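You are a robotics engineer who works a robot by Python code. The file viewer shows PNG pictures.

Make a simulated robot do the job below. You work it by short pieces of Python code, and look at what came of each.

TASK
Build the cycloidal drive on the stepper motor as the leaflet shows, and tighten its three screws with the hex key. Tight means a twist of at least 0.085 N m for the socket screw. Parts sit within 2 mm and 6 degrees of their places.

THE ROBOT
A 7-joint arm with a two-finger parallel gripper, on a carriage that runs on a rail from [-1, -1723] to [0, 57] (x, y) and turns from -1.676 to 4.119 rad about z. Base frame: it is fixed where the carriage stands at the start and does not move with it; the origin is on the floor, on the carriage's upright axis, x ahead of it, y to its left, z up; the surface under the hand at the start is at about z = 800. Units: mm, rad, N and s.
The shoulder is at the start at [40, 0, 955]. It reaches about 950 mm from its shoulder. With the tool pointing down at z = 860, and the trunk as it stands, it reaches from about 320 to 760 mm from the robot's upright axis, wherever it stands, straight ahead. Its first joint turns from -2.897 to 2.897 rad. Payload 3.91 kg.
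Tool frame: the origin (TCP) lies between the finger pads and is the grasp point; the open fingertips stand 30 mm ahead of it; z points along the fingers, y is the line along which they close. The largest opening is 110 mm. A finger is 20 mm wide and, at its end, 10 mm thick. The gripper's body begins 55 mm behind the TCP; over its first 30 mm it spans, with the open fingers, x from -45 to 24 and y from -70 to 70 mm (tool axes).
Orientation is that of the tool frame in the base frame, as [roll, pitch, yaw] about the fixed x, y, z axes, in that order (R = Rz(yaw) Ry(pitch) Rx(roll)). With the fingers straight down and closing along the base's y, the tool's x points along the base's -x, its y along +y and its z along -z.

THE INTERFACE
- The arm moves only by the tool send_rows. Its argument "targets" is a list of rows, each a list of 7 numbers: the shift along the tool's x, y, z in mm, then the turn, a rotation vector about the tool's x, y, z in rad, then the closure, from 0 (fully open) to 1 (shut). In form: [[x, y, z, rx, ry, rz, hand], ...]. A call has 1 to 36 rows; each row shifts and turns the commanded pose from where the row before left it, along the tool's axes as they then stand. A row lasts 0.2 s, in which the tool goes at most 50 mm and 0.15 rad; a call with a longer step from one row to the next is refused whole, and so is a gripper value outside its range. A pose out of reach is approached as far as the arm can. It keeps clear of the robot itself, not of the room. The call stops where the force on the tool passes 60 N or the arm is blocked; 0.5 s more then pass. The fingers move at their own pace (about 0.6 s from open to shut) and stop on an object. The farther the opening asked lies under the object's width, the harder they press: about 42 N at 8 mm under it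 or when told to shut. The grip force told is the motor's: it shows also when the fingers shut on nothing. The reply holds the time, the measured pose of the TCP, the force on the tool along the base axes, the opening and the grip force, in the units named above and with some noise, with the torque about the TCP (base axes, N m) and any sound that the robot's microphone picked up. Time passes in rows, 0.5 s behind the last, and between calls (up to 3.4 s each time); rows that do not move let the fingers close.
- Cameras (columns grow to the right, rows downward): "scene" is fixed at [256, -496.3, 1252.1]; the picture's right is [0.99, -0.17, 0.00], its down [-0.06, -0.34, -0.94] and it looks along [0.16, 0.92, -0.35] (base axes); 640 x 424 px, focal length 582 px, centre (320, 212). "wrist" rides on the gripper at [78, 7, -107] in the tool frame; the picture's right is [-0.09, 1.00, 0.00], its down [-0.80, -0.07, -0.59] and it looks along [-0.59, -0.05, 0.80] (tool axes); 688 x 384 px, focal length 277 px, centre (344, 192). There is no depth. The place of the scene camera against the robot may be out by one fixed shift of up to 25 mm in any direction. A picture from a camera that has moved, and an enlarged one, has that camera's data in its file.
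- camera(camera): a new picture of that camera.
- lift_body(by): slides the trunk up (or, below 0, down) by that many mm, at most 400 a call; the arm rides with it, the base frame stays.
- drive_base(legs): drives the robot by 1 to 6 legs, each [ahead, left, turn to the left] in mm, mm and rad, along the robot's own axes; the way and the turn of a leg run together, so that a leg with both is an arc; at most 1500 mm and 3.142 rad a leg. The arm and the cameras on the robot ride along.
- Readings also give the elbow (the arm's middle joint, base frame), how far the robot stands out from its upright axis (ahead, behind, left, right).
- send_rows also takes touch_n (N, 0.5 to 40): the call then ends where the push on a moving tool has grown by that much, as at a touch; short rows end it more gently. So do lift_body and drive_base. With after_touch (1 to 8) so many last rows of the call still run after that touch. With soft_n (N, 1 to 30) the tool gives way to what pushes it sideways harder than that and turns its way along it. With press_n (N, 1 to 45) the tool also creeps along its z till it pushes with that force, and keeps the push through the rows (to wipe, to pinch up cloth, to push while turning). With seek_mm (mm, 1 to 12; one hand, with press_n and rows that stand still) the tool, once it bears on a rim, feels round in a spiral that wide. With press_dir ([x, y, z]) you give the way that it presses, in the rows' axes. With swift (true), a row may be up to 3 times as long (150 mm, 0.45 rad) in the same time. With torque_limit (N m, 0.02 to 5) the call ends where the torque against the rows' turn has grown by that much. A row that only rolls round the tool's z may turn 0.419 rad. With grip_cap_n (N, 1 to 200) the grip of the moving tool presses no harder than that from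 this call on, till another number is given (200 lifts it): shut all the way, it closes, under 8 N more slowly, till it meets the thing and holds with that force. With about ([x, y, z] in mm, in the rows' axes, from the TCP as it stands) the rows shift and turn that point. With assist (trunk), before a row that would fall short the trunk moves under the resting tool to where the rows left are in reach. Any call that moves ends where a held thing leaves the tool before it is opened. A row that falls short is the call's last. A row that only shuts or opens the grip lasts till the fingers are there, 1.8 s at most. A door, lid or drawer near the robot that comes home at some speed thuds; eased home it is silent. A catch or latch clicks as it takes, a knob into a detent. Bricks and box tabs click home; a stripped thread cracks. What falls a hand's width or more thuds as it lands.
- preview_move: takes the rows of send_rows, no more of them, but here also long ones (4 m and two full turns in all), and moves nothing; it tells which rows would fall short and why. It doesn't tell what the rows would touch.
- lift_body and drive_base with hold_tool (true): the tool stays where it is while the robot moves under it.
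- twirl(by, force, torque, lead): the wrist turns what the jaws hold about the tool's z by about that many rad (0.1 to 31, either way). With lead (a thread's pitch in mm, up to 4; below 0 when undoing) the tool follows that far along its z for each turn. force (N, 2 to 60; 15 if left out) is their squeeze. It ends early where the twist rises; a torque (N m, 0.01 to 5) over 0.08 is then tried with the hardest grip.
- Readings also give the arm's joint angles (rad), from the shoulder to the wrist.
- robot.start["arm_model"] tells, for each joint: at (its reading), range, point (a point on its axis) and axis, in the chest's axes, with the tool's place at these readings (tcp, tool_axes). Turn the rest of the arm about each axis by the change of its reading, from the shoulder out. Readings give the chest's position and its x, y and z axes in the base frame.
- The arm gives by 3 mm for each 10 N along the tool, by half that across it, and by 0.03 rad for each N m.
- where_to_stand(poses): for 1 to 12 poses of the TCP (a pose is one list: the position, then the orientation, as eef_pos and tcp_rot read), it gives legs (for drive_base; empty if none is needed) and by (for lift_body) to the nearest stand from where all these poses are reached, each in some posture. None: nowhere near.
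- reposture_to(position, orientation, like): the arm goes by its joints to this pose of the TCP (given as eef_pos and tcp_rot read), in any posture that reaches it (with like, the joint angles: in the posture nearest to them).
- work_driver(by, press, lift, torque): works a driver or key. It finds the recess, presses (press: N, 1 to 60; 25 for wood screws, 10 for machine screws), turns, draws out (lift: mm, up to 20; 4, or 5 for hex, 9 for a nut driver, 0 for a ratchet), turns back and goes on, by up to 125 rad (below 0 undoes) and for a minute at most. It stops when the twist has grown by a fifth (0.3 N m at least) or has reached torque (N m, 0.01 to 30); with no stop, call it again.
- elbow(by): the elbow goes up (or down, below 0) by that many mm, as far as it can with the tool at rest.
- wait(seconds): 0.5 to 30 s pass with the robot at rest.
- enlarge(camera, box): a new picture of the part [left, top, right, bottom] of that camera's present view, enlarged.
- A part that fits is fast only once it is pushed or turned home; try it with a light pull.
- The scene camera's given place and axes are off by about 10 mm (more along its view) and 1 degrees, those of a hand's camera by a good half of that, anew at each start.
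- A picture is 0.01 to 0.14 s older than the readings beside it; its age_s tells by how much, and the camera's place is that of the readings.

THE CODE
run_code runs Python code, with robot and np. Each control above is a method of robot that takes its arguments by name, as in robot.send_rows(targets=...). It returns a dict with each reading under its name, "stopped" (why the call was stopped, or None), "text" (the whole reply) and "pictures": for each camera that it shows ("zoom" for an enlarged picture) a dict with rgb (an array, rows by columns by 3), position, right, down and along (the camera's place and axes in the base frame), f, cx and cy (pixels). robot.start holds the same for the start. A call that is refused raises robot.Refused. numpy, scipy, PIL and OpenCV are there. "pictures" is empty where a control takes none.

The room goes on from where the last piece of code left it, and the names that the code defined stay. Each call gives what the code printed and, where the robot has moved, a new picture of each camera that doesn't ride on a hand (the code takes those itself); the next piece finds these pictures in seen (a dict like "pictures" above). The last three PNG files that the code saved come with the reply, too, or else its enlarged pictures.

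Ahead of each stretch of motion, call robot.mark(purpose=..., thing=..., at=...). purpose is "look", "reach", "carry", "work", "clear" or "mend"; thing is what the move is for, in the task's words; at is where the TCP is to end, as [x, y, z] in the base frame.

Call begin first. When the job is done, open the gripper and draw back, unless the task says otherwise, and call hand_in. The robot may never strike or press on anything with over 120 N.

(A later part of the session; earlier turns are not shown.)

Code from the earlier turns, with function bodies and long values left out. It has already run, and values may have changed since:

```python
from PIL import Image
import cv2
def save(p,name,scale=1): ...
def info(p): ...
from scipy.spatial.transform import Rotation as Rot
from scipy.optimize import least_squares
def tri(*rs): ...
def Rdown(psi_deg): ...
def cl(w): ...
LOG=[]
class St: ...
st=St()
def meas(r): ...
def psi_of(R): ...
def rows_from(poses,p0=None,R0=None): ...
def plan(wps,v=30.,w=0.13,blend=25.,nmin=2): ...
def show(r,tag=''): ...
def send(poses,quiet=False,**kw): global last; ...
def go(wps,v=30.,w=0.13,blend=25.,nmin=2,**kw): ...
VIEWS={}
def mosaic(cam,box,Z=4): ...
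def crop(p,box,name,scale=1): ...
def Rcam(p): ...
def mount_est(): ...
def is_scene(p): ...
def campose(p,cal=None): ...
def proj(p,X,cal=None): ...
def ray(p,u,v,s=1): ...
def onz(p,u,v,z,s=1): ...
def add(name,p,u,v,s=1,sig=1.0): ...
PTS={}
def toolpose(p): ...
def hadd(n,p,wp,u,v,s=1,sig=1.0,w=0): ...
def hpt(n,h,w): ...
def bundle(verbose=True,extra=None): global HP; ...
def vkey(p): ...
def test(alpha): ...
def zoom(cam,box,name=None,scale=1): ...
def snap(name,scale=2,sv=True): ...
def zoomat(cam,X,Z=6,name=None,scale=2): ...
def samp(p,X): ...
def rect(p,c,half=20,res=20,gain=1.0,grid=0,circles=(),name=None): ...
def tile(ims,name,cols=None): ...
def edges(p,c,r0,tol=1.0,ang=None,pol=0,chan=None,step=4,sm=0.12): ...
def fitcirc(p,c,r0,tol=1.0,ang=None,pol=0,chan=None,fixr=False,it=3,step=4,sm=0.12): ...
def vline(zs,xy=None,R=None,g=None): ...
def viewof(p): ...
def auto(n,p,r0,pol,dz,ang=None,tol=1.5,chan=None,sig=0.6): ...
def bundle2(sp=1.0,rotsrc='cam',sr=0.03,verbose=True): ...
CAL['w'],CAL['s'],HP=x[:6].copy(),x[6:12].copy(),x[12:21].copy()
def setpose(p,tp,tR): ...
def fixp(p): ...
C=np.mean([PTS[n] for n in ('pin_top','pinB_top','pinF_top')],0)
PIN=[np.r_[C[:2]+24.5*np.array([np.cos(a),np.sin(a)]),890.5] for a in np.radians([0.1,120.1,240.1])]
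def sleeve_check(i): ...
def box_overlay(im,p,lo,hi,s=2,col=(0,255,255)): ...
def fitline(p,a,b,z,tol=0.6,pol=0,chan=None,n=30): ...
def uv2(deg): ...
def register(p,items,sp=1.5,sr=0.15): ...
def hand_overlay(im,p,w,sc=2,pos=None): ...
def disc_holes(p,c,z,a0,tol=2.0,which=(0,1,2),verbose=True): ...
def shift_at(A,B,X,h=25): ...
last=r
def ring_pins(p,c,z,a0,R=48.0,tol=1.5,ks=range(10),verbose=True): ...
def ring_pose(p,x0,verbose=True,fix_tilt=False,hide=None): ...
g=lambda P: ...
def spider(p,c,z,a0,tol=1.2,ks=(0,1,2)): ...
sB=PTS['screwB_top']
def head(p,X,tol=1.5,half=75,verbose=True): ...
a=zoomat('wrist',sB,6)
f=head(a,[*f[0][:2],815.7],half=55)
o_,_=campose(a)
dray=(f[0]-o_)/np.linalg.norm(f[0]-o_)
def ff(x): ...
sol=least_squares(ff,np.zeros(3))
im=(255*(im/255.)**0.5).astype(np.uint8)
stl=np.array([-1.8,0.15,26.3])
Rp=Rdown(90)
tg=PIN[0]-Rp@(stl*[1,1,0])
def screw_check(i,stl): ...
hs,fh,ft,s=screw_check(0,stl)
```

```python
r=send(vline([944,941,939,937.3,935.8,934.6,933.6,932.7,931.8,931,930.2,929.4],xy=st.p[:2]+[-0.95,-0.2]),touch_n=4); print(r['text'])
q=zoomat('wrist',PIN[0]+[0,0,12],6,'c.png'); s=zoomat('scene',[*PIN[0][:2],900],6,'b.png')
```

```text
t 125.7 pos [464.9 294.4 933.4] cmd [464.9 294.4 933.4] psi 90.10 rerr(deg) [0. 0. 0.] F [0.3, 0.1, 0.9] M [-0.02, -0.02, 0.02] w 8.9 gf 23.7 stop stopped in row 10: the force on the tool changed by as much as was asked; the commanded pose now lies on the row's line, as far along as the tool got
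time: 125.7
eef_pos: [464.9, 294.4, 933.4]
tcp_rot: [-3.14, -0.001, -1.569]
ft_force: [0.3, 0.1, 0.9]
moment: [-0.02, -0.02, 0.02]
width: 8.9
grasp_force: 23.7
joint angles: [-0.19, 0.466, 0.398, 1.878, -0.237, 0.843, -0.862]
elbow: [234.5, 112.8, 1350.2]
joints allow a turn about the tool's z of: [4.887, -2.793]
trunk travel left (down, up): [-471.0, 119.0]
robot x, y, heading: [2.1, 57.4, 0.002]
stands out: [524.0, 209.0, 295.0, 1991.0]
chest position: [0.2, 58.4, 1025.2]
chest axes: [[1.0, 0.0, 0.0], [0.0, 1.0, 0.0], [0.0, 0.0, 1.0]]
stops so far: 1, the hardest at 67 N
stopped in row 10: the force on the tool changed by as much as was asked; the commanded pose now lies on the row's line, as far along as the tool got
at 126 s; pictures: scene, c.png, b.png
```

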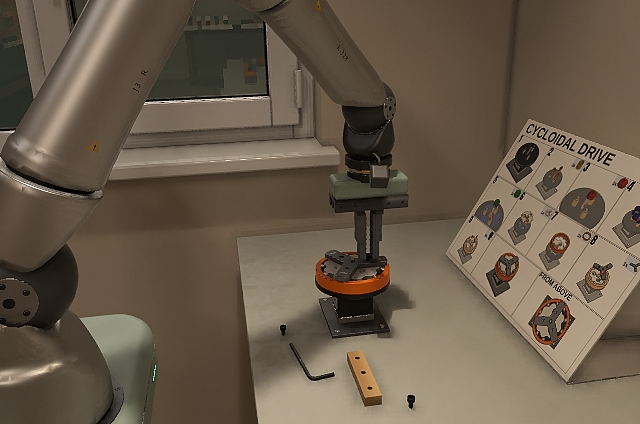

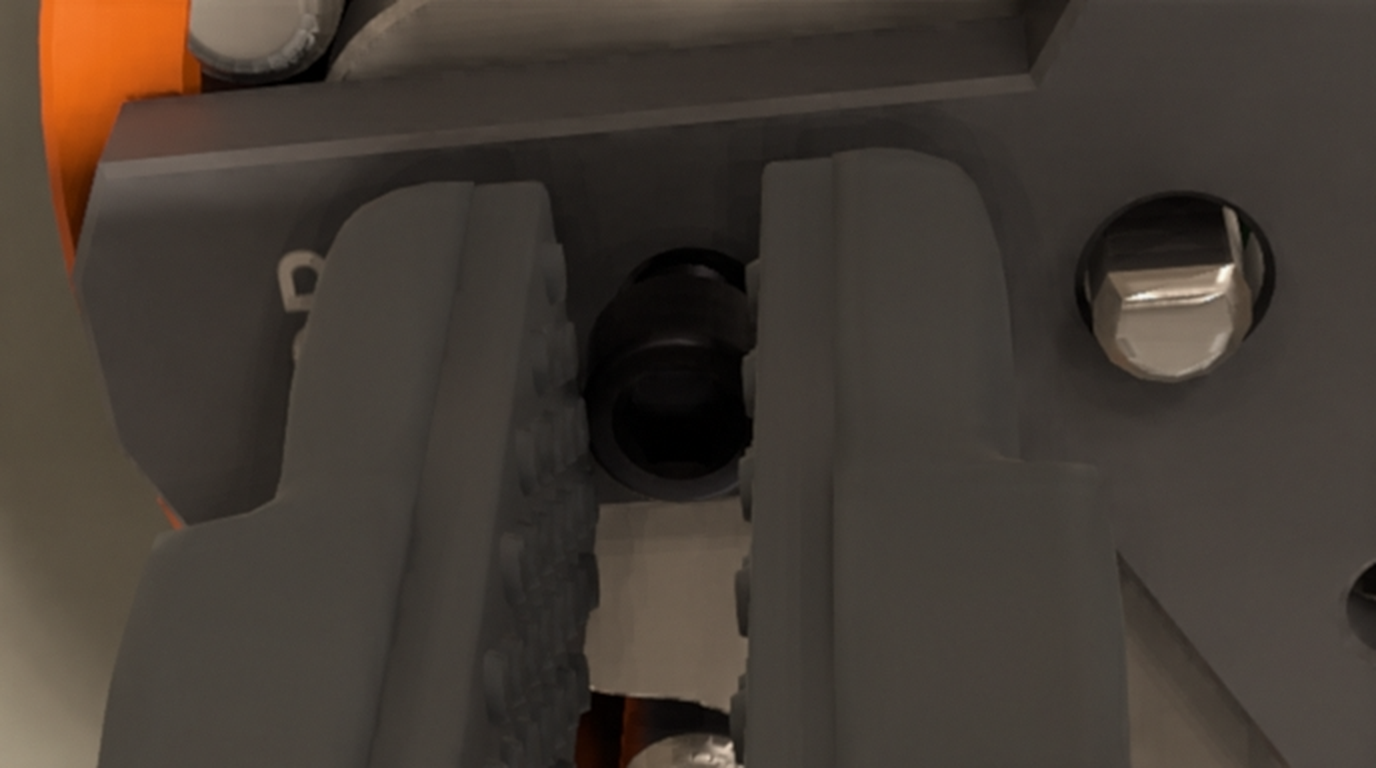

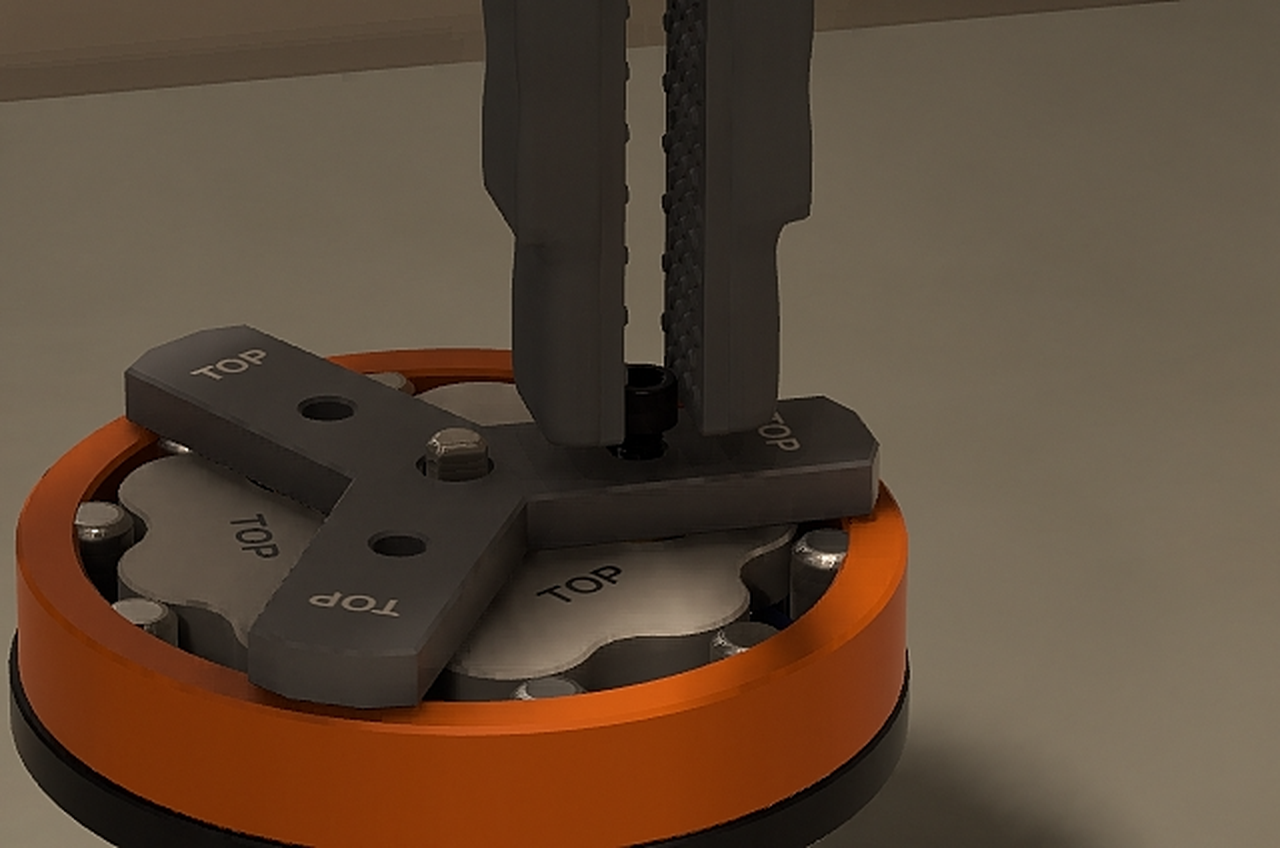

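```python
def send(poses,quiet=False,**kw):
    global last
    for k in range(0,len(poses),36):
        ch=poses[k:k+36]; p0,R0=st.p.copy(),st.R.copy()
        r=robot.send_rows(targets=rows_from(ch),**kw); last=r; LOG.append(r)
        st.p,st.R,st.g=np.array(ch[-1][0],float),ch[-1][1],ch[-1][2]
        if r['stopped']:
            pm,Rm=meas(r)
            if "row's line" in r['stopped']:
                pts=[(p0,R0)]+[(np.array(c[0]),c[1]) for c in ch]; best=None
                for (a_,Ra),(b_,Rb) in zip(pts[:-1],pts[1:]):
                    d=b_-a_; t=np.clip((pm-a_)@d/max(d@d,1e-9),0,1); q_=a_+t*d; e=np.linalg.norm(q_-pm)
                    if best is None or e<best[0]: best=(e,q_,Ra@Rot.from_rotvec(t*Rot.from_matrix(Ra.T@Rb).as_rotvec()).as_matrix())
                st.p,st.R=best[1],best[2]
            else: st.p,st.R=pm,Rm
            break
    if not quiet: show(r)
    return r
st.p=np.array([463.87,295.18,932.4]); st.R=Rdown(90)
def scene_z(s,u,v,xy):
    o,d=ray(s,u,v,2); t=((np.array(xy)-o[:2])@d[:2])/(d[:2]@d[:2]); return o+t*d
print('head top',scene_z(s,641,381,PIN[0][:2]),'hole',scene_z(s,399,544.5,PIN[2][:2]),'shaft top',scene_z(s,457,438,C[:2]))
print('tips',scene_z(s,623,446,(st.p+st.R@hpt('tR',HP,9))[:2]),scene_z(s,705,435,(st.p+st.R@hpt('tL',HP,9))[:2]))
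q3=zoomat('wrist',[*C[:2],895],3); it=[]
for j in (1,2):
    h=fitcirc(q3,[*PIN[j][:2],894.9],3.45,1.6,None,1,fixr=True); h=fitcirc(q3,h[0],3.45,0.35,None,1); print('hole',j,h[0]-PIN[j],h[1:]); it.append(h[0])
print('scale',np.linalg.norm(it[0]-it[1])/42.435)
im=cv2.resize(s['rgb'][160:250,200:380],None,fx=7,fy=7,interpolation=cv2.INTER_CUBIC); Image.fromarray((255*(im/255.)**0.5).astype(np.uint8)).save('a.png')
```

```text
head top [464.76 297.16 906.13] hole [427.55 275.99 896.36] shaft top [440.12 297.15 900.52]
tips [459.39 285.69 902.5 ] [470.28 285.61 902.97]
hole 1 [-1.35  0.53  4.4 ] (3.44, 0.022, 77)
hole 2 [-1.26  0.37  4.4 ] (3.44, 0.014, 67)
scale 1.0036644481370265
at 126 s; pictures: a.png
```

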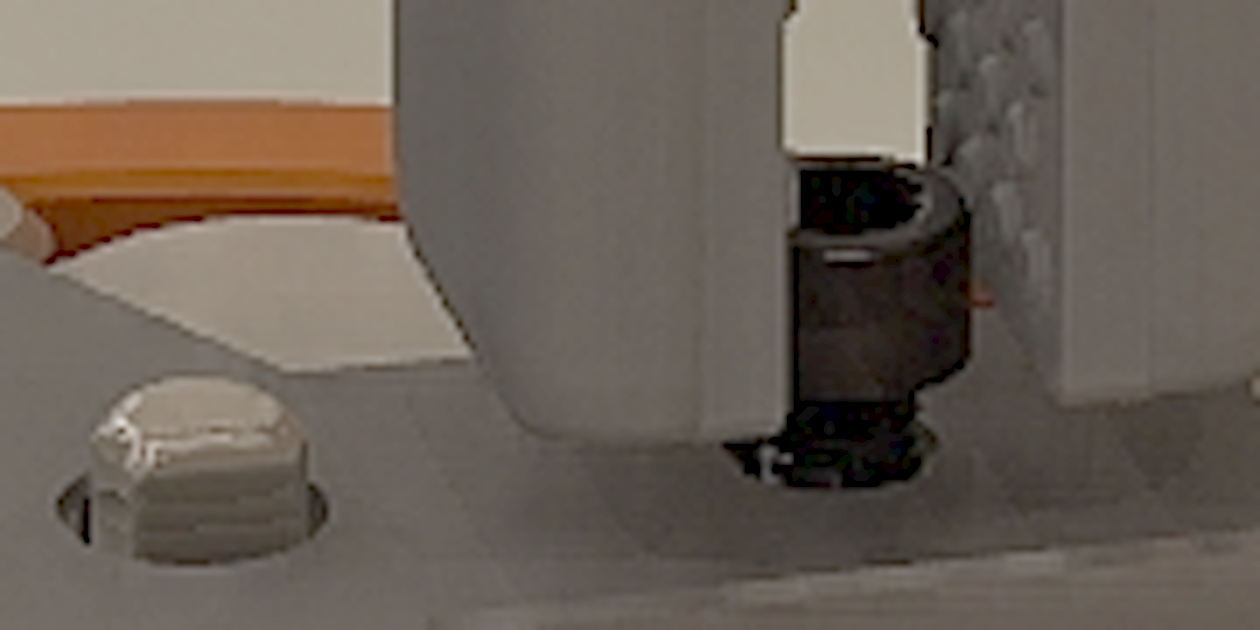

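```python
robot.mark(purpose='work',thing='first screw',at=[464.7,297.2,931])
ab=np.array([-1.9,0.12,0.0])
def roll(angs,about=None,pre=(),post=(),**kw):
    global last
    rows=[list(map(float,x)) for x in pre]+[[0,0,0,0,0,float(a),st.g if not pre else pre[-1][6]] for a in angs]+[list(map(float,x)) for x in post]
    if about is not None: kw['about']=[float(x) for x in about]
    r=robot.send_rows(targets=rows,**kw); last=r; LOG.append(r); A=np.zeros(3) if about is None else np.array(about)
    for w in rows:
        P=st.p+st.R@(A+np.array(w[:3])); st.R=st.R@Rot.from_rotvec(w[3:6]).as_matrix(); st.p=P-st.R@A; st.g=w[6]
    show(r); return r
r=roll([0.15,0.3]+[0.38]*8+[0.25,0.1],about=ab,pre=[[0,0,0.9,0,0,0,1.0]]); print(r['text'])
q=zoomat('wrist',PIN[0]+[0,0,12],4,'c.png'); s=zoomat('scene',[*PIN[0][:2],900],6,'b.png')
```

```text
t 128.6 pos [465.8 297.1 932.1] cmd [464.88 298.61 931.5 ] psi -130.32 rerr(deg) [ 0.07 -0.01 -0.31] F [0.8, 0.3, -0.9] M [0.02, -0.02, 0.01] w 8.9 gf 24.0 stop None
time: 128.6
eef_pos: [465.8, 297.1, 932.1]
tcp_rot: [-3.141, -0.001, 0.867]
ft_force: [0.8, 0.3, -0.9]
moment: [0.02, -0.02, 0.01]
width: 8.9
grasp_force: 24.0
joint angles: [-0.871, 0.482, -0.452, 1.868, 0.274, 0.853, 2.555]
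elbow: [187.3, 204.9, 1343.4]
joints allow a turn about the tool's z of: [1.047, -6.283]
trunk travel left (down, up): [-471.0, 119.0]
robot x, y, heading: [2.1, 57.4, 0.002]
stands out: [547.0, 209.0, 320.0, 1991.0]
chest position: [0.2, 58.5, 1025.2]
chest axes: [[1.0, 0.0, 0.0], [0.0, 1.0, -0.0001], [0.0, 0.0001, 1.0]]
stops so far: 1, the hardest at 67 N
at 129 s; pictures: scene, c.png, b.png
```

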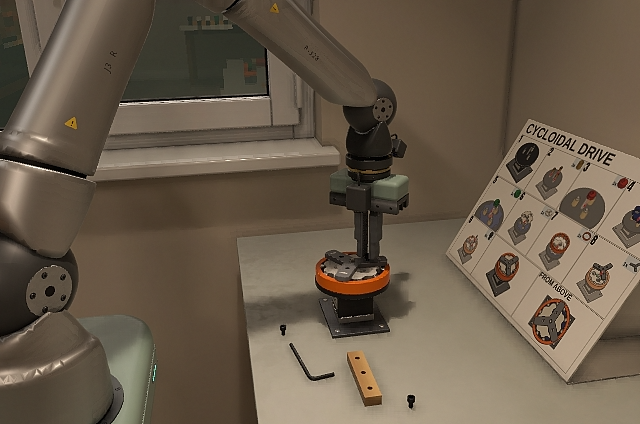

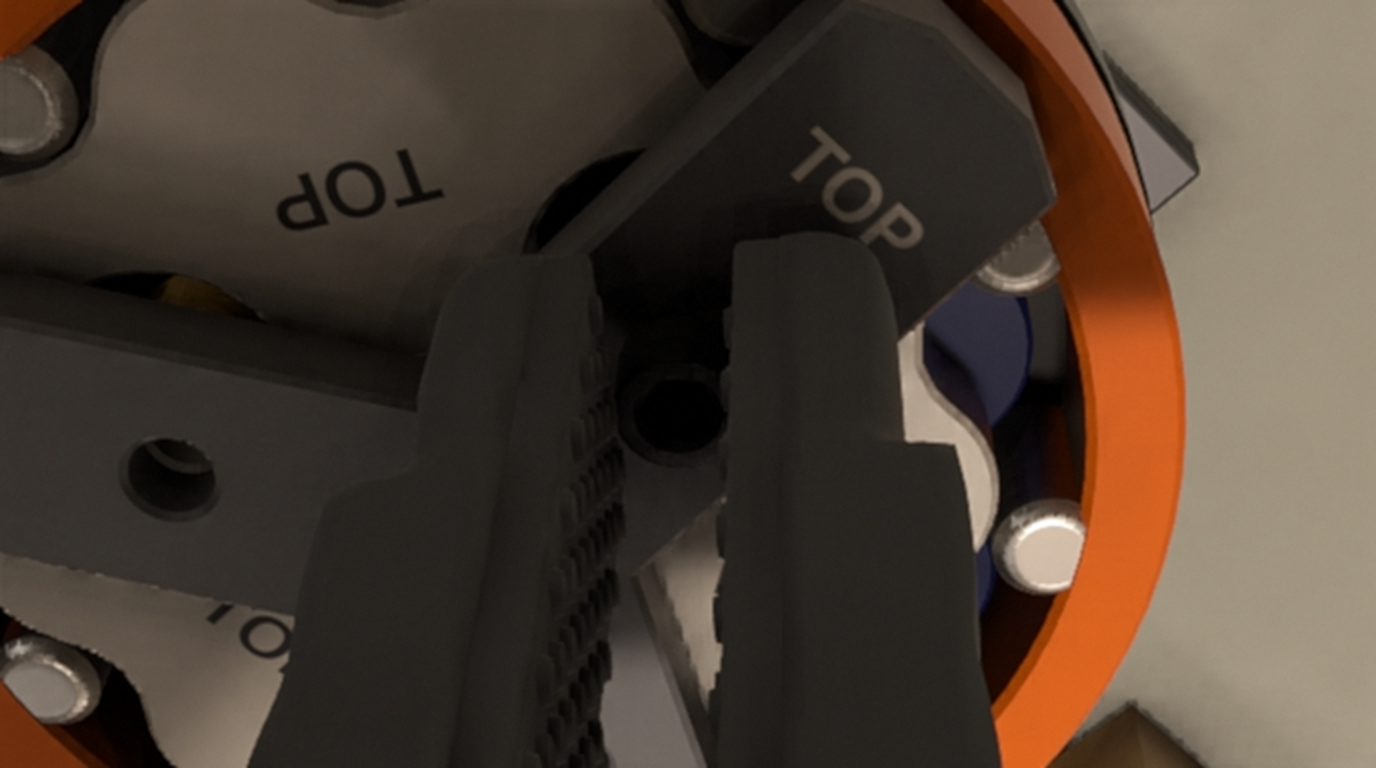

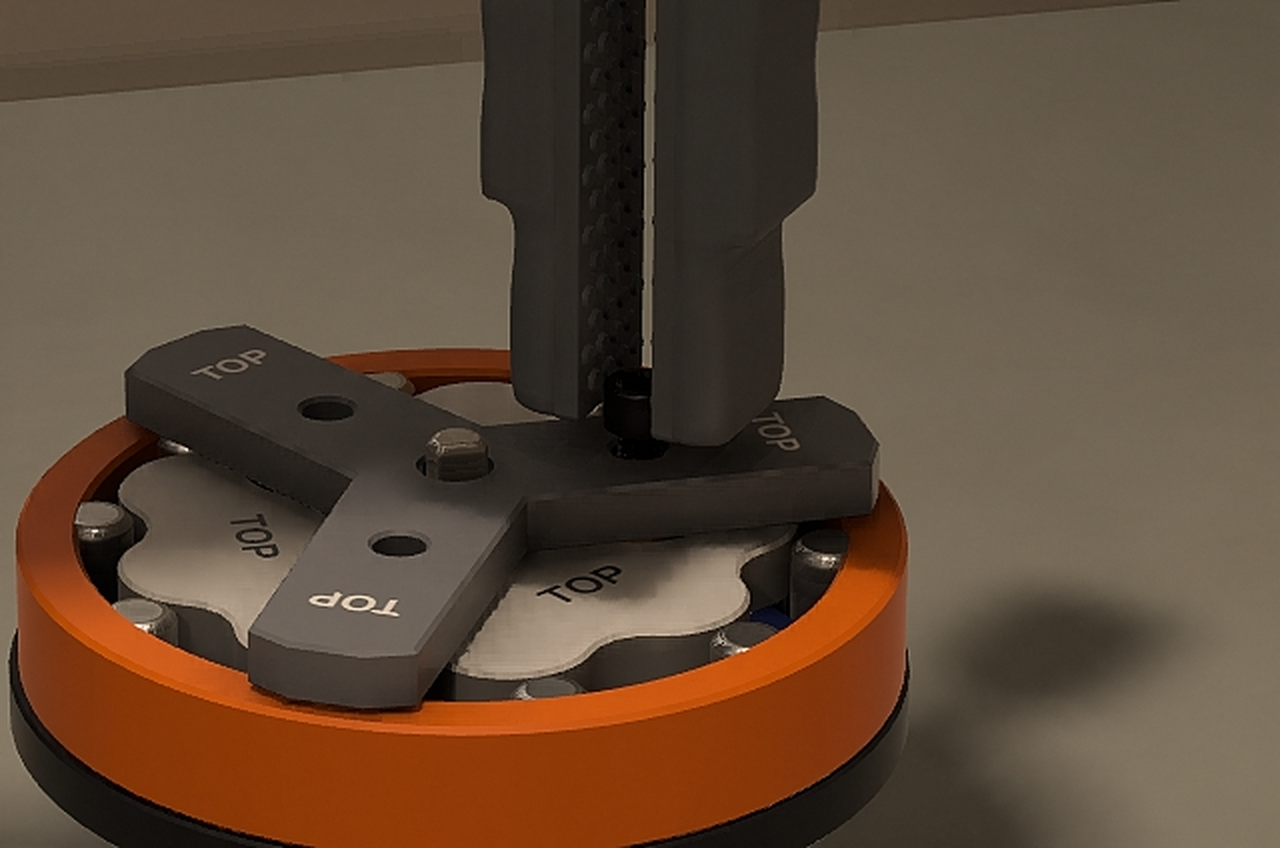

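```python
r=roll([-0.15,-0.3]+[-0.4]*9+[-0.25,-0.1],pre=[[0,0,0,0,0,0,cl(17)],[ab[0],ab[1],0.2,0,0,0,cl(17)]],grip_cap_n=200)
q=zoomat('wrist',PIN[0]+[0,0,12],6); f=head(q,[*st.p[:2],905.2],half=70); print((f[0]-st.p)@st.R)
s=zoomat('scene',[*PIN[0][:2],900],6,'a.png')
assert np.linalg.norm(f[0][:2]-st.p[:2])<1.3
t0=r['time']; r=robot.twirl(by=14,force=10,torque=0.04,lead=0.1); last=r; print(r['text'])
q=zoomat('wrist',PIN[0]+[0,0,12],4,'c.png'); s=zoomat('scene',[*PIN[0][:2],900],6,'b.png')
```

```text
t 132.2 pos [465.2 295.1 931.8] cmd [463.75 297.08 931.3 ] psi 122.02 rerr(deg) [-0.03  0.16 -0.07] F [2.0, 0.6, -0.6] M [0.0, 0.02, 0.0] w 16.7 gf 0.0 stop None
head (array([463.87, 297.57, 904.7 ]), 4.8, 0.036, 29)
[-0.35 -0.36 26.6 ]
time: 168.7
eef_pos: [465.1, 297.7, 931.4]
tcp_rot: [-3.137, -0.012, 0.692]
ft_force: [0.0, -0.6, -0.2]
mean force: [0.14, -0.1, -0.04]
moment: [0.01, -0.02, -0.01]
width: 17.0
grasp_force: 0.1
joint angles: [-1.1, 0.553, -0.761, 1.881, 0.496, 0.888, 2.546]
elbow: [165.7, 243.3, 1331.7]
trunk travel left (down, up): [-471.0, 119.0]
robot x, y, heading: [2.1, 57.4, 0.002]
stands out: [554.0, 209.0, 304.0, 1991.0]
chest position: [0.2, 58.4, 1024.8]
chest axes: [[1.0, 0.0, 0.0], [0.0, 1.0, 0.0], [0.0, 0.0, 1.0]]
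stops so far: 1, the hardest at 67 N
fingers rolled: 13.998
strokes: 5
at 169 s; pictures: scene, a.png, c.png, b.png
```

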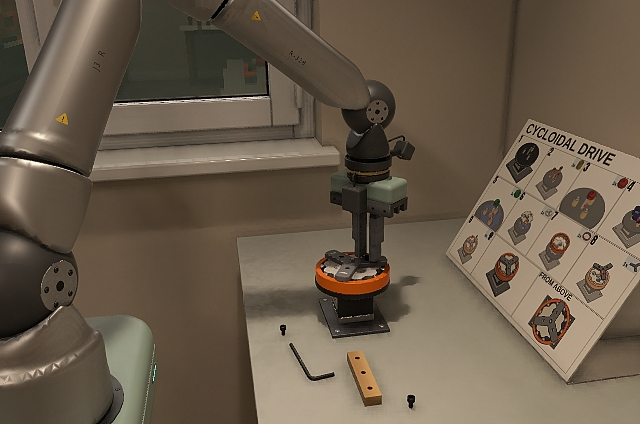

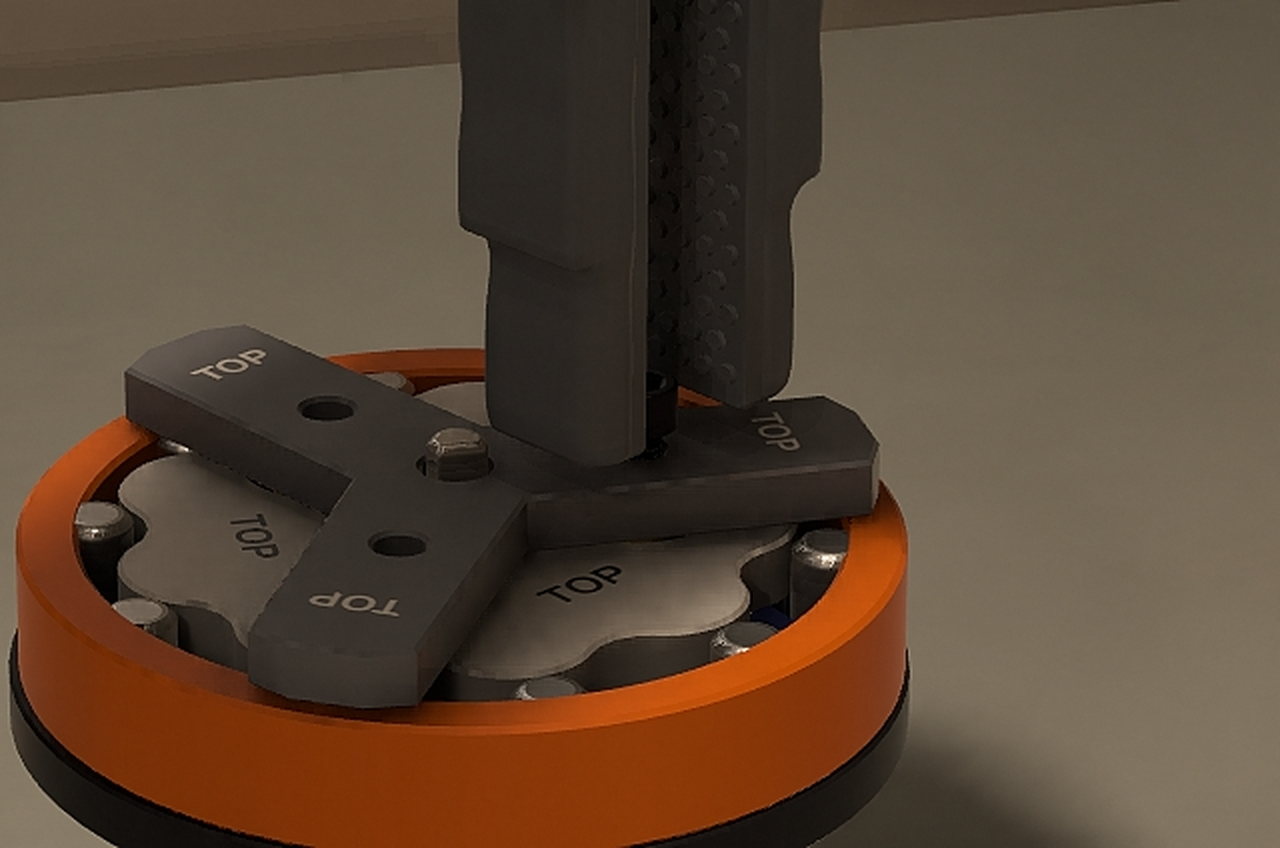

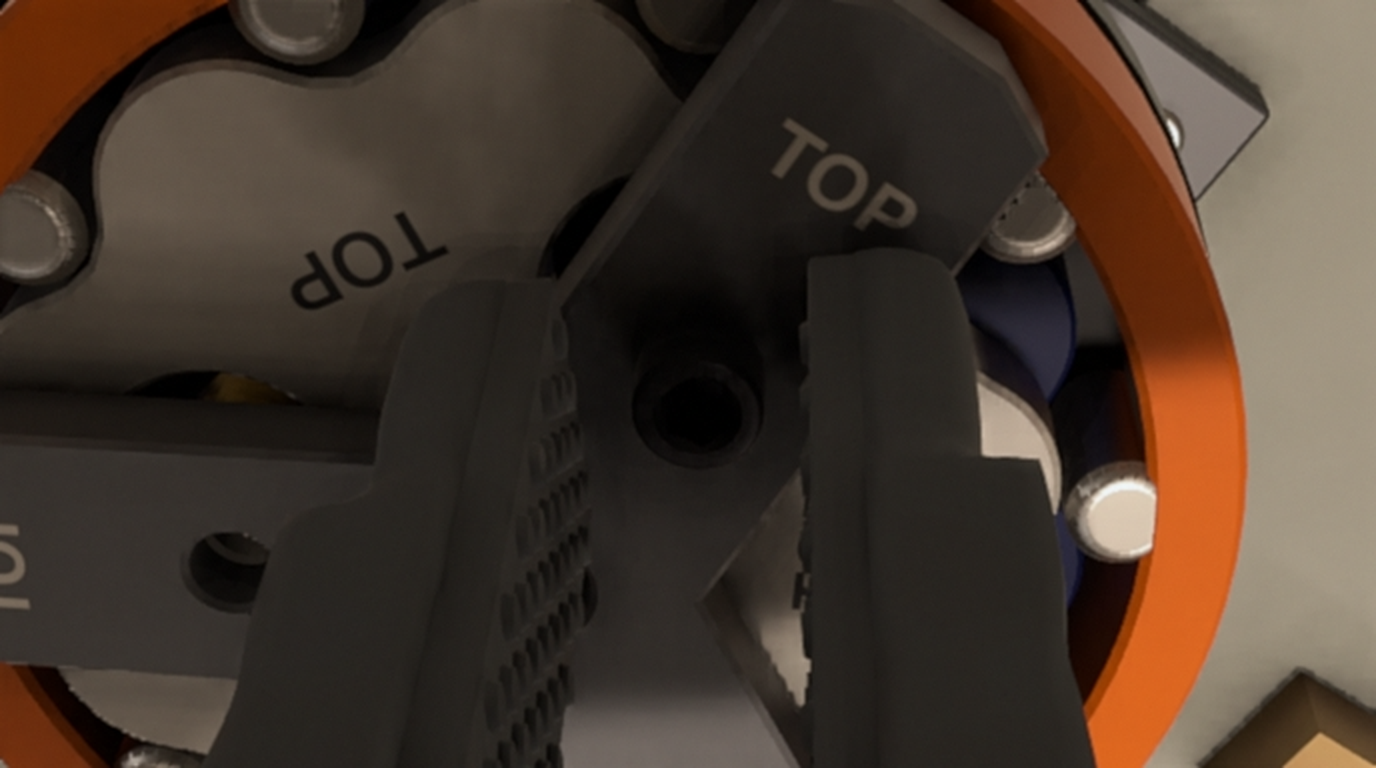

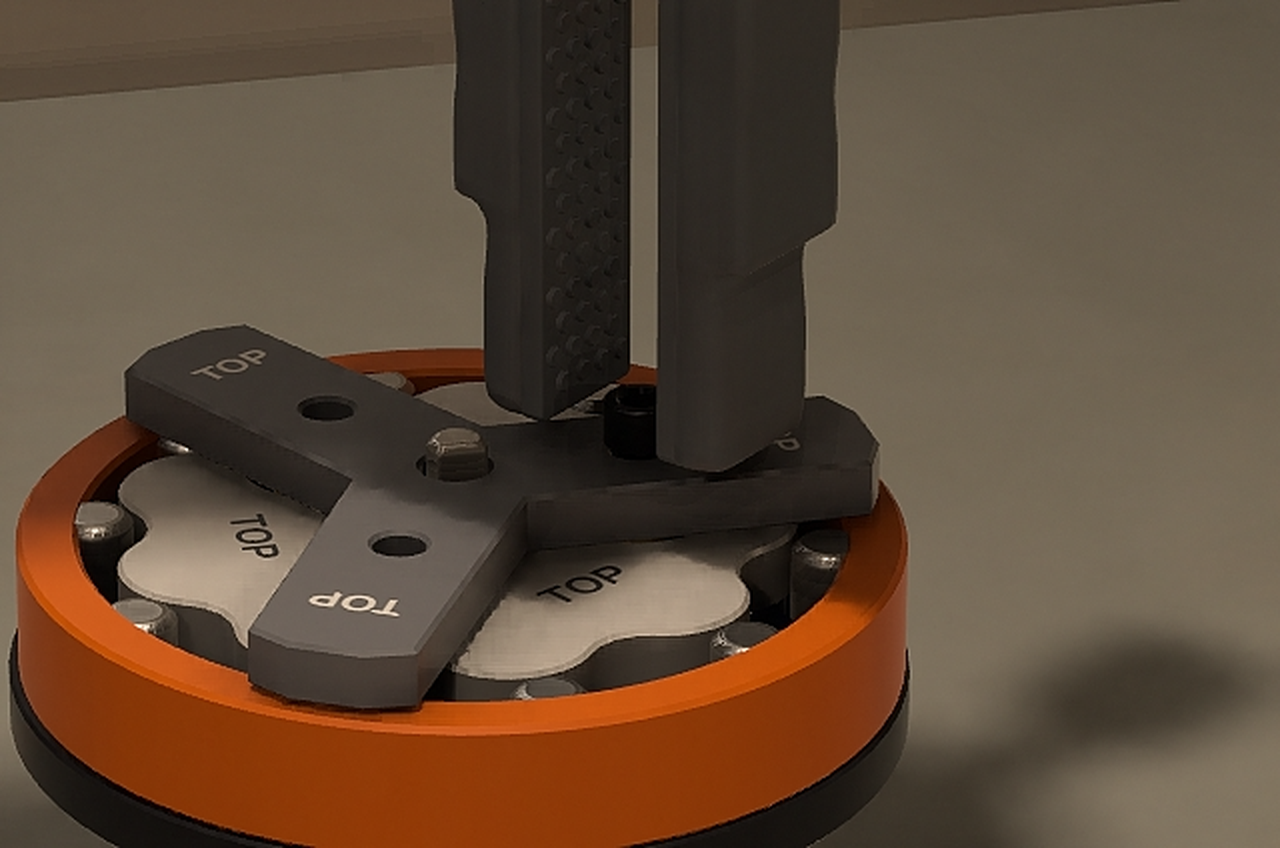

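```python
def resync():
    pm,Rm=meas(last); p=robot.camera(camera='wrist')['pictures']['wrist']; pc,Rc=toolpose(p)
    st.p=0.65*pm+0.35*pc; st.R=Rot.from_matrix(np.array([Rm,Rc])).mean().as_matrix()
resync(); st.g=cl(17); print(st.p,psi_of(st.R),np.degrees(Rot.from_matrix(st.R@Rdown(psi_of(st.R)).T).as_rotvec()))
m=fixp(mosaic('wrist',[172,0,516,288]))
h=fitcirc(m,[*PIN[1][:2],894.9],3.45,1.8,None,1,fixr=True); print(h[0]-PIN[1],h[1:])
f=head(m,[*PIN[0][:2],902.9],half=70); print(f[0]-PIN[0])
sA=PTS['screwA_top']
robot.mark(purpose='reach',thing='second screw',at=[sA[0],sA[1],841])
P=plan([([st.p[0],st.p[1],950],Rdown(-128),cl(20)),([sA[0]+25,sA[1]+6,945],Rdown(-30),cl(22)),([sA[0],sA[1],905],Rdown(0),cl(22)),([sA[0],sA[1],862],Rdown(10),cl(22))],v=28,w=0.145,blend=20)
print(robot.preview_move(targets=rows_from(P))['text'])
r=send(P); print(r['joint angles'])
p=snap('v19'); a=zoomat('wrist',sA,6); f=head(a,[sA[0],sA[1],815.7],2.2)
VIEWS['v19']['m']=fixp(mosaic('wrist',[0,0,344,288]))
rect(a,[sA[0],sA[1],815.2],12,25,1.8,grid=1,name='a.png',circles=[(*f[0][:2],4.8)]);
```

```text
[465.2  297.37 931.54] -140.38344339707382 [ 0.65 -0.41  0.  ]
[-1.69 -0.77  4.4 ] (3.45, 0.025, 76)
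head (array([464.4 , 297.72, 902.4 ]), 4.8, 0.083, 19)
[-0.26  0.54 11.9 ]
every row is in reach
 t 173.2 pos [324.9 262.7 861.3] cmd [323.45 262.84 862.  ] psi 10.06 rerr(deg) [-0.31 -0.11  0.06] F [-0.3, 0.0, 0.0] M [-0.02, 0.0, 0.0] w 21.8 gf 0.1 stop None
[-0.817, 0.332, -0.211, 2.36, 0.145, 0.463, 0.312]
head (array([324.2 , 264.48, 815.2 ]), 4.8, 0.01, 38)
at 173 s; pictures: scene, w.png, a.png
```

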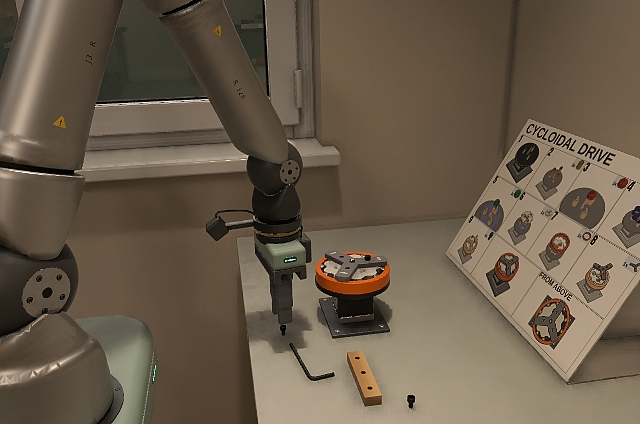

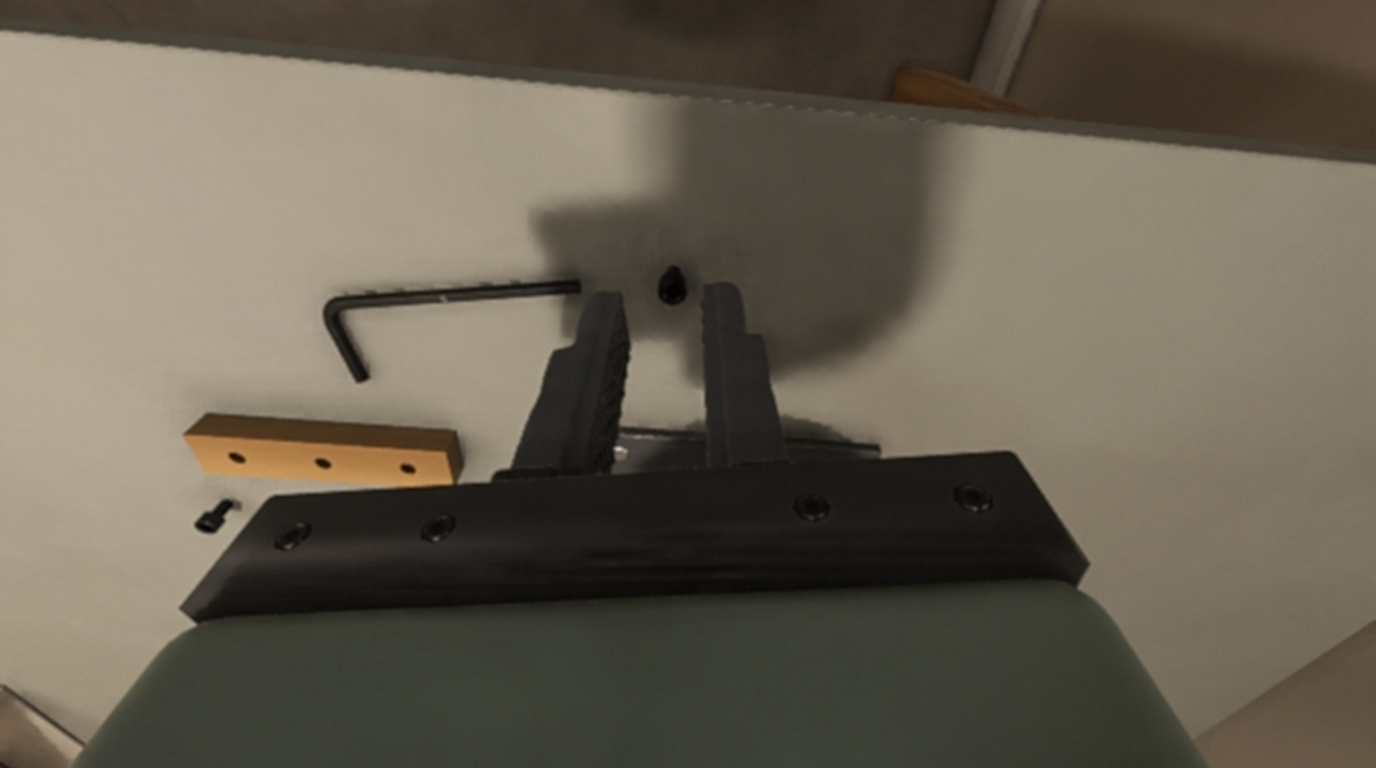

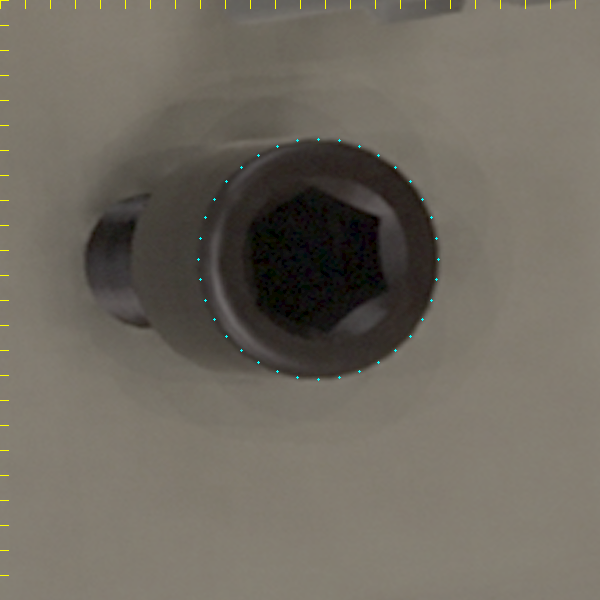

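```python
m=VIEWS['v19']['m']; it=[(np.array([sA[0],sA[1],815.2]),f[0])]
for n in ('blk1','blk2','blk3'):
    c_=fitcirc(m,PTS[n]+[0.8,1.5,0],3.3,1.8,None,1,fixr=True); print(n,c_[0]-PTS[n],c_[1:]); it.append((PTS[n],c_[0]))
x=register(m,it)
s=zoomat('scene',st.p+[0,0,20],5); im=cv2.resize(s['rgb'],None,fx=2,fy=2,interpolation=cv2.INTER_CUBIC); hand_overlay(im,s,21.8,pos=st.p+x[:3]); Image.fromarray((255*(im/255.)**0.7).astype(np.uint8)).save('b.png')
```

```text
blk1 [0.44 1.15 0.  ] (3.3, 0.023, 90)
blk2 [0.5  1.42 0.  ] (3.3, 0.028, 90)
blk3 [0.6  1.34 0.  ] (3.3, 0.032, 87)
hand offset [-0.62 -1.52 -0.2 ] rot [-0.02 -0.02  0.08] res [0.11 0.24 0.07 0.11]
at 173 s; pictures: b.png
```

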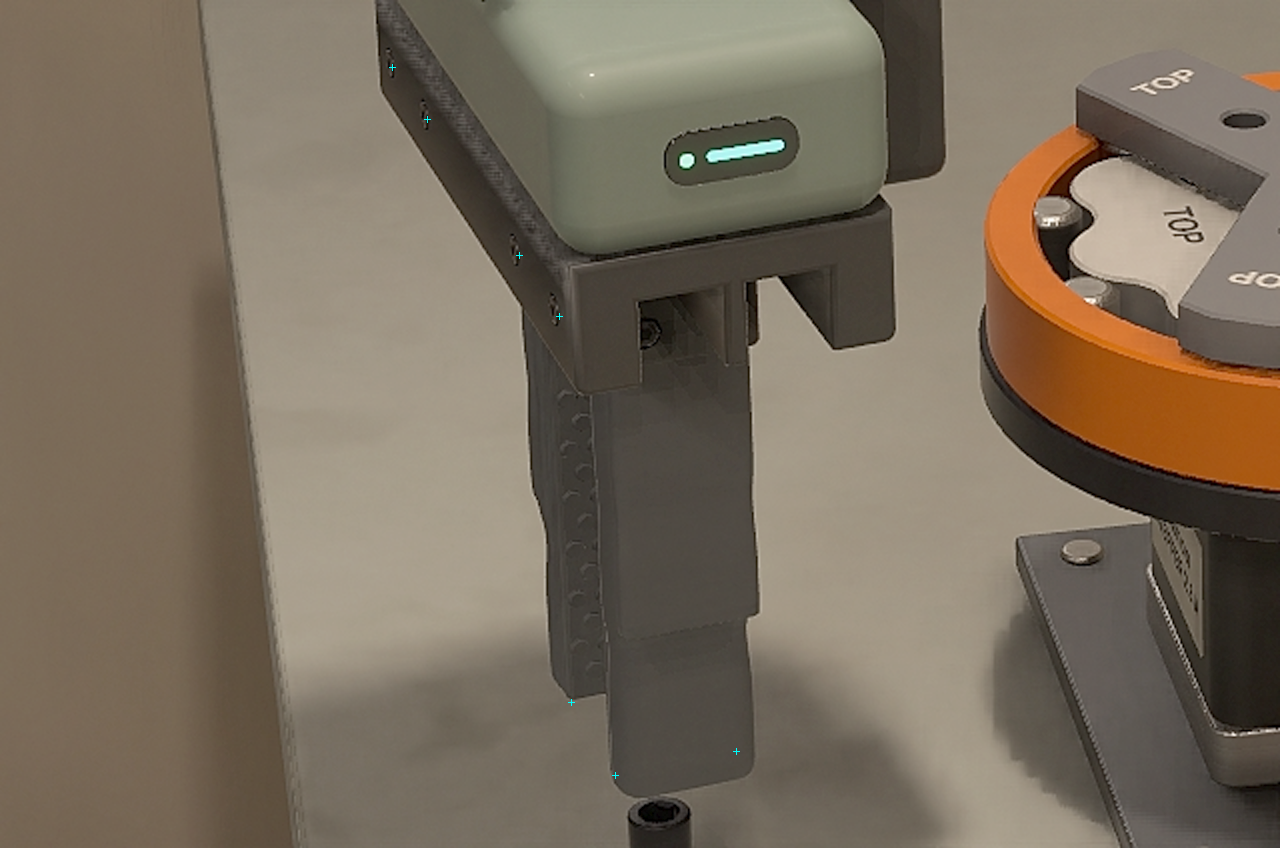

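```python
st.p=st.p+x[:3]+[0,0,0.3]
r=go([([sA[0],sA[1],840.8],Rdown(10),cl(18))],v=12)
a=zoomat('wrist',sA,6); f=head(a,[sA[0],sA[1],815.7]); d=(f[0]-st.p)@st.R; print(d)
assert np.linalg.norm(d[:2])<1.5 and abs(d[1])<0.9 and f[3]>20
r=send([(st.p,st.R,1.0)],grip_cap_n=15)
assert 8<r['width']<10.5
a=zoomat('wrist',sA,6); f=head(a,[*f[0][:2],815.7],half=55); stl=(f[0]+[0,0,.5]-st.p)@st.R; print(stl)
Rp=Rdown(165); tg=PIN[1]-Rp@(stl*[1,1,0])
robot.mark(purpose='carry',thing='second screw',at=[tg[0],tg[1],931])
P=plan([([sA[0]+2,sA[1]+1,900],Rdown(40),1.0),([350,280,955],Rdown(85),1.0),([tg[0],tg[1],956],Rdown(160),1.0),([tg[0],tg[1],947],Rp,1.0)],v=28,w=0.145,blend=14)
pv=robot.preview_move(targets=rows_from(P))['text']; print(pv); assert 'every row' in pv
r=send(P); print(r['text'])
hs,fh,ft,s=screw_check(1,stl)
```

```text
t 174.3 pos [324.4 263.3 841. ] cmd [323.45 262.84 840.8 ] psi 10.06 rerr(deg) [-0.32 -0.06  0.06] F [0.1, -0.3, 0.3] M [-0.01, -0.02, -0.01] w 18.7 gf 0.0 stop None
head (array([323.91, 263.22, 815.2 ]), 4.8, 0.017, 38)
[-0.52  0.3  25.6 ]
 t 175.3 pos [324.4 263.3 841.1] cmd [323.45 262.84 840.8 ] psi 10.06 rerr(deg) [-0.31 -0.11  0.06] F [-0.6, 1.0, -0.4] M [0.0, -0.01, 0.03] w 9.0 gf 23.6 stop None
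head (array([323.89, 262.89, 815.2 ]), 4.8, 0.021, 25)
[-0.44 -0.02 25.1 ]
every row is in reach
 t 179.9 pos [429.3 319.9 946.6] cmd [428.3 318.2 947. ] psi 164.82 rerr(deg) [-0.24  0.12 -0.18] F [-0.4, -0.5, -0.6] M [-0.01, 0.03, 0.02] w 8.9 gf 23.9 stop None
time: 179.9
eef_pos: [429.3, 319.9, 946.6]
tcp_rot: [3.137, 0.001, -0.265]
ft_force: [-0.4, -0.5, -0.6]
moment: [-0.01, 0.03, 0.02]
width: 8.9
grasp_force: 23.9
joint angles: [-0.424, 0.389, 0.206, 1.92, -0.106, 0.846, -2.19]
elbow: [198.6, 139.3, 1363.5]
joints allow a turn about the tool's z of: [6.283, -1.571]
trunk travel left (down, up): [-471.0, 119.0]
robot x, y, heading: [2.1, 57.4, 0.002]
stands out: [530.0, 209.0, 323.0, 1991.0]
chest position: [0.0, 57.3, 1025.7]
chest axes: [[1.0, 0.0, -0.0001], [0.0, 1.0, -0.0002], [0.0001, 0.0002, 1.0]]
stops so far: 1, the hardest at 67 N
hole 0 [-0.49 -0.15  4.4 ] (3.62, 0.047, 44)
hole 1 [-0.06  0.51  4.4 ] (3.53, 0.105, 38)
hole 2 [ 0.61 -1.44  4.4 ] (3.34, 0.084, 30)
head (array([427.85, 318.29, 921.4 ]), 4.8, 0.016, 25)
head-pin [-0.03 -0.05 30.9 ]
tip [-0.19  0.01 16.5 ] (2.9, 0.01, 30)
at 180 s; pictures: scene, b.png, a.png
```

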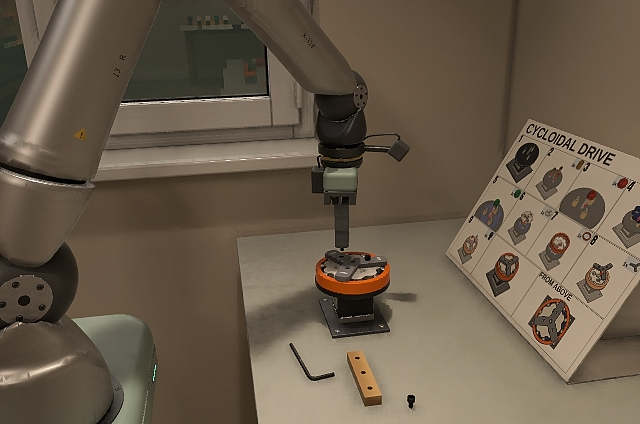

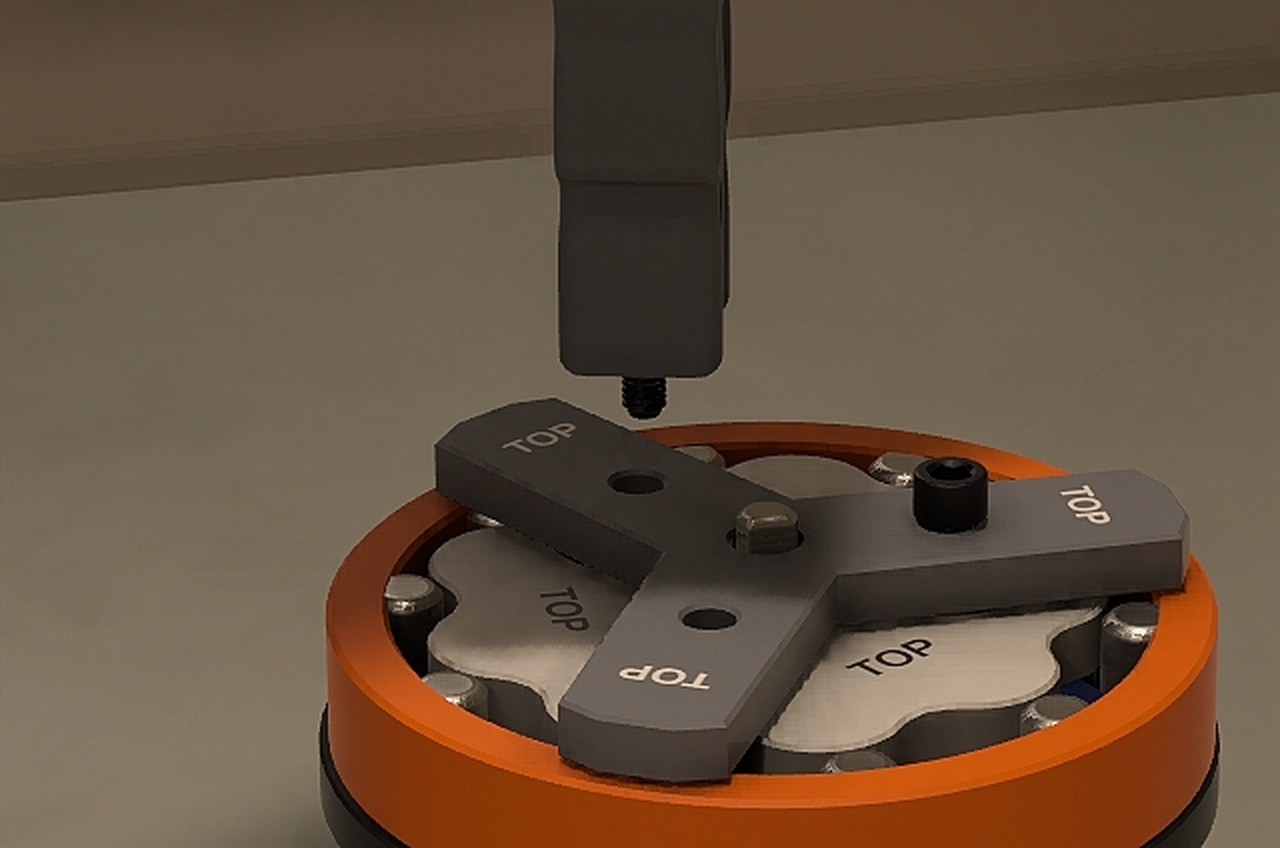

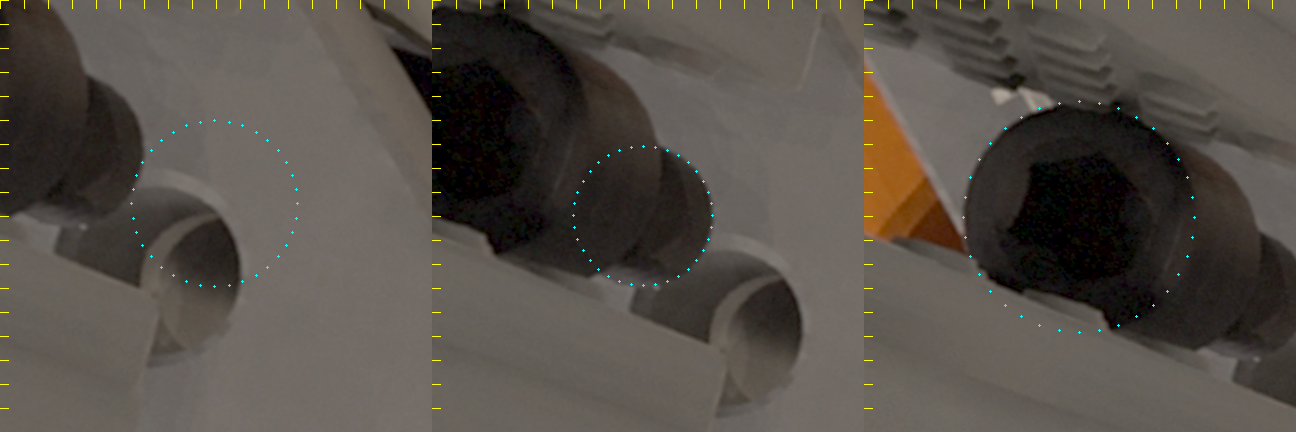

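```python
HOLE=[np.r_[P_[:2]+[-0.3,0.05],895.0] for P_ in PIN]
def hole_fit(p,X,guess,ang=None):
    h=fitcirc(p,X+np.r_[guess,0],3.45,0.8,ang,1,fixr=True); return fitcirc(p,h[0],3.45,0.35,ang,1,fixr=ang is not None)
q=zoomat('wrist',PIN[1]+[0,0,8],6); q2=zoomat('wrist',PIN[2],6); q3=zoomat('wrist',[*C[:2],899],6); q4=zoomat('wrist',PIN[0]+[0,0,12],6)
h1=hole_fit(q,HOLE[1],[-2.1,-2.3],(-70,100)); h2=hole_fit(q2,HOLE[2],[-2.1,-2.3]); print(h1[0]-HOLE[1],h1[1:],h2[0]-HOLE[2],h2[1:])
f0=fitcirc(q4,[PIN[0][0]-2,PIN[0][1]-2.2,902.4],4.8,1.0,(90,240),1,fixr=True); print(f0[0]-PIN[0],f0[1:])
x=register(q,[(HOLE[1],h1[0]),(HOLE[2],h2[0]),(np.r_[PIN[0][:2],902.4],f0[0])])
tile([rect(q,HOLE[1],9,24,1.8,grid=1,circles=[(*h1[0][:2],3.45)]),rect(q2,HOLE[2],9,24,1.8,grid=1,circles=[(*h2[0][:2],3.45)]),rect(q4,[*PIN[0][:2],902.4],9,24,1.8,grid=1,circles=[(*f0[0][:2],4.8)])],'a.png')
tipw=ft+x[:3]; print('tip true',tipw,'in scene',proj(s,tipw)*2,'hole in scene',proj(s,HOLE[1])*2)
```

```text
[-2.05 -2.34  0.  ] (3.45, 0.01, 35) [-1.84 -2.73  0.  ] (3.49, 0.01, 90)
[-1.66 -2.23 11.9 ] (4.8, 0.012, 38)
hand offset [ 1.38  2.51 -1.28] rot [ 0.03 -0.01 -0.12] res [0.09 0.12 0.13]
tip true [429.07 320.85 905.72] in scene [645.06 410.88] hole in scene [638.8  493.16]
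at 180 s; pictures: a.png
```

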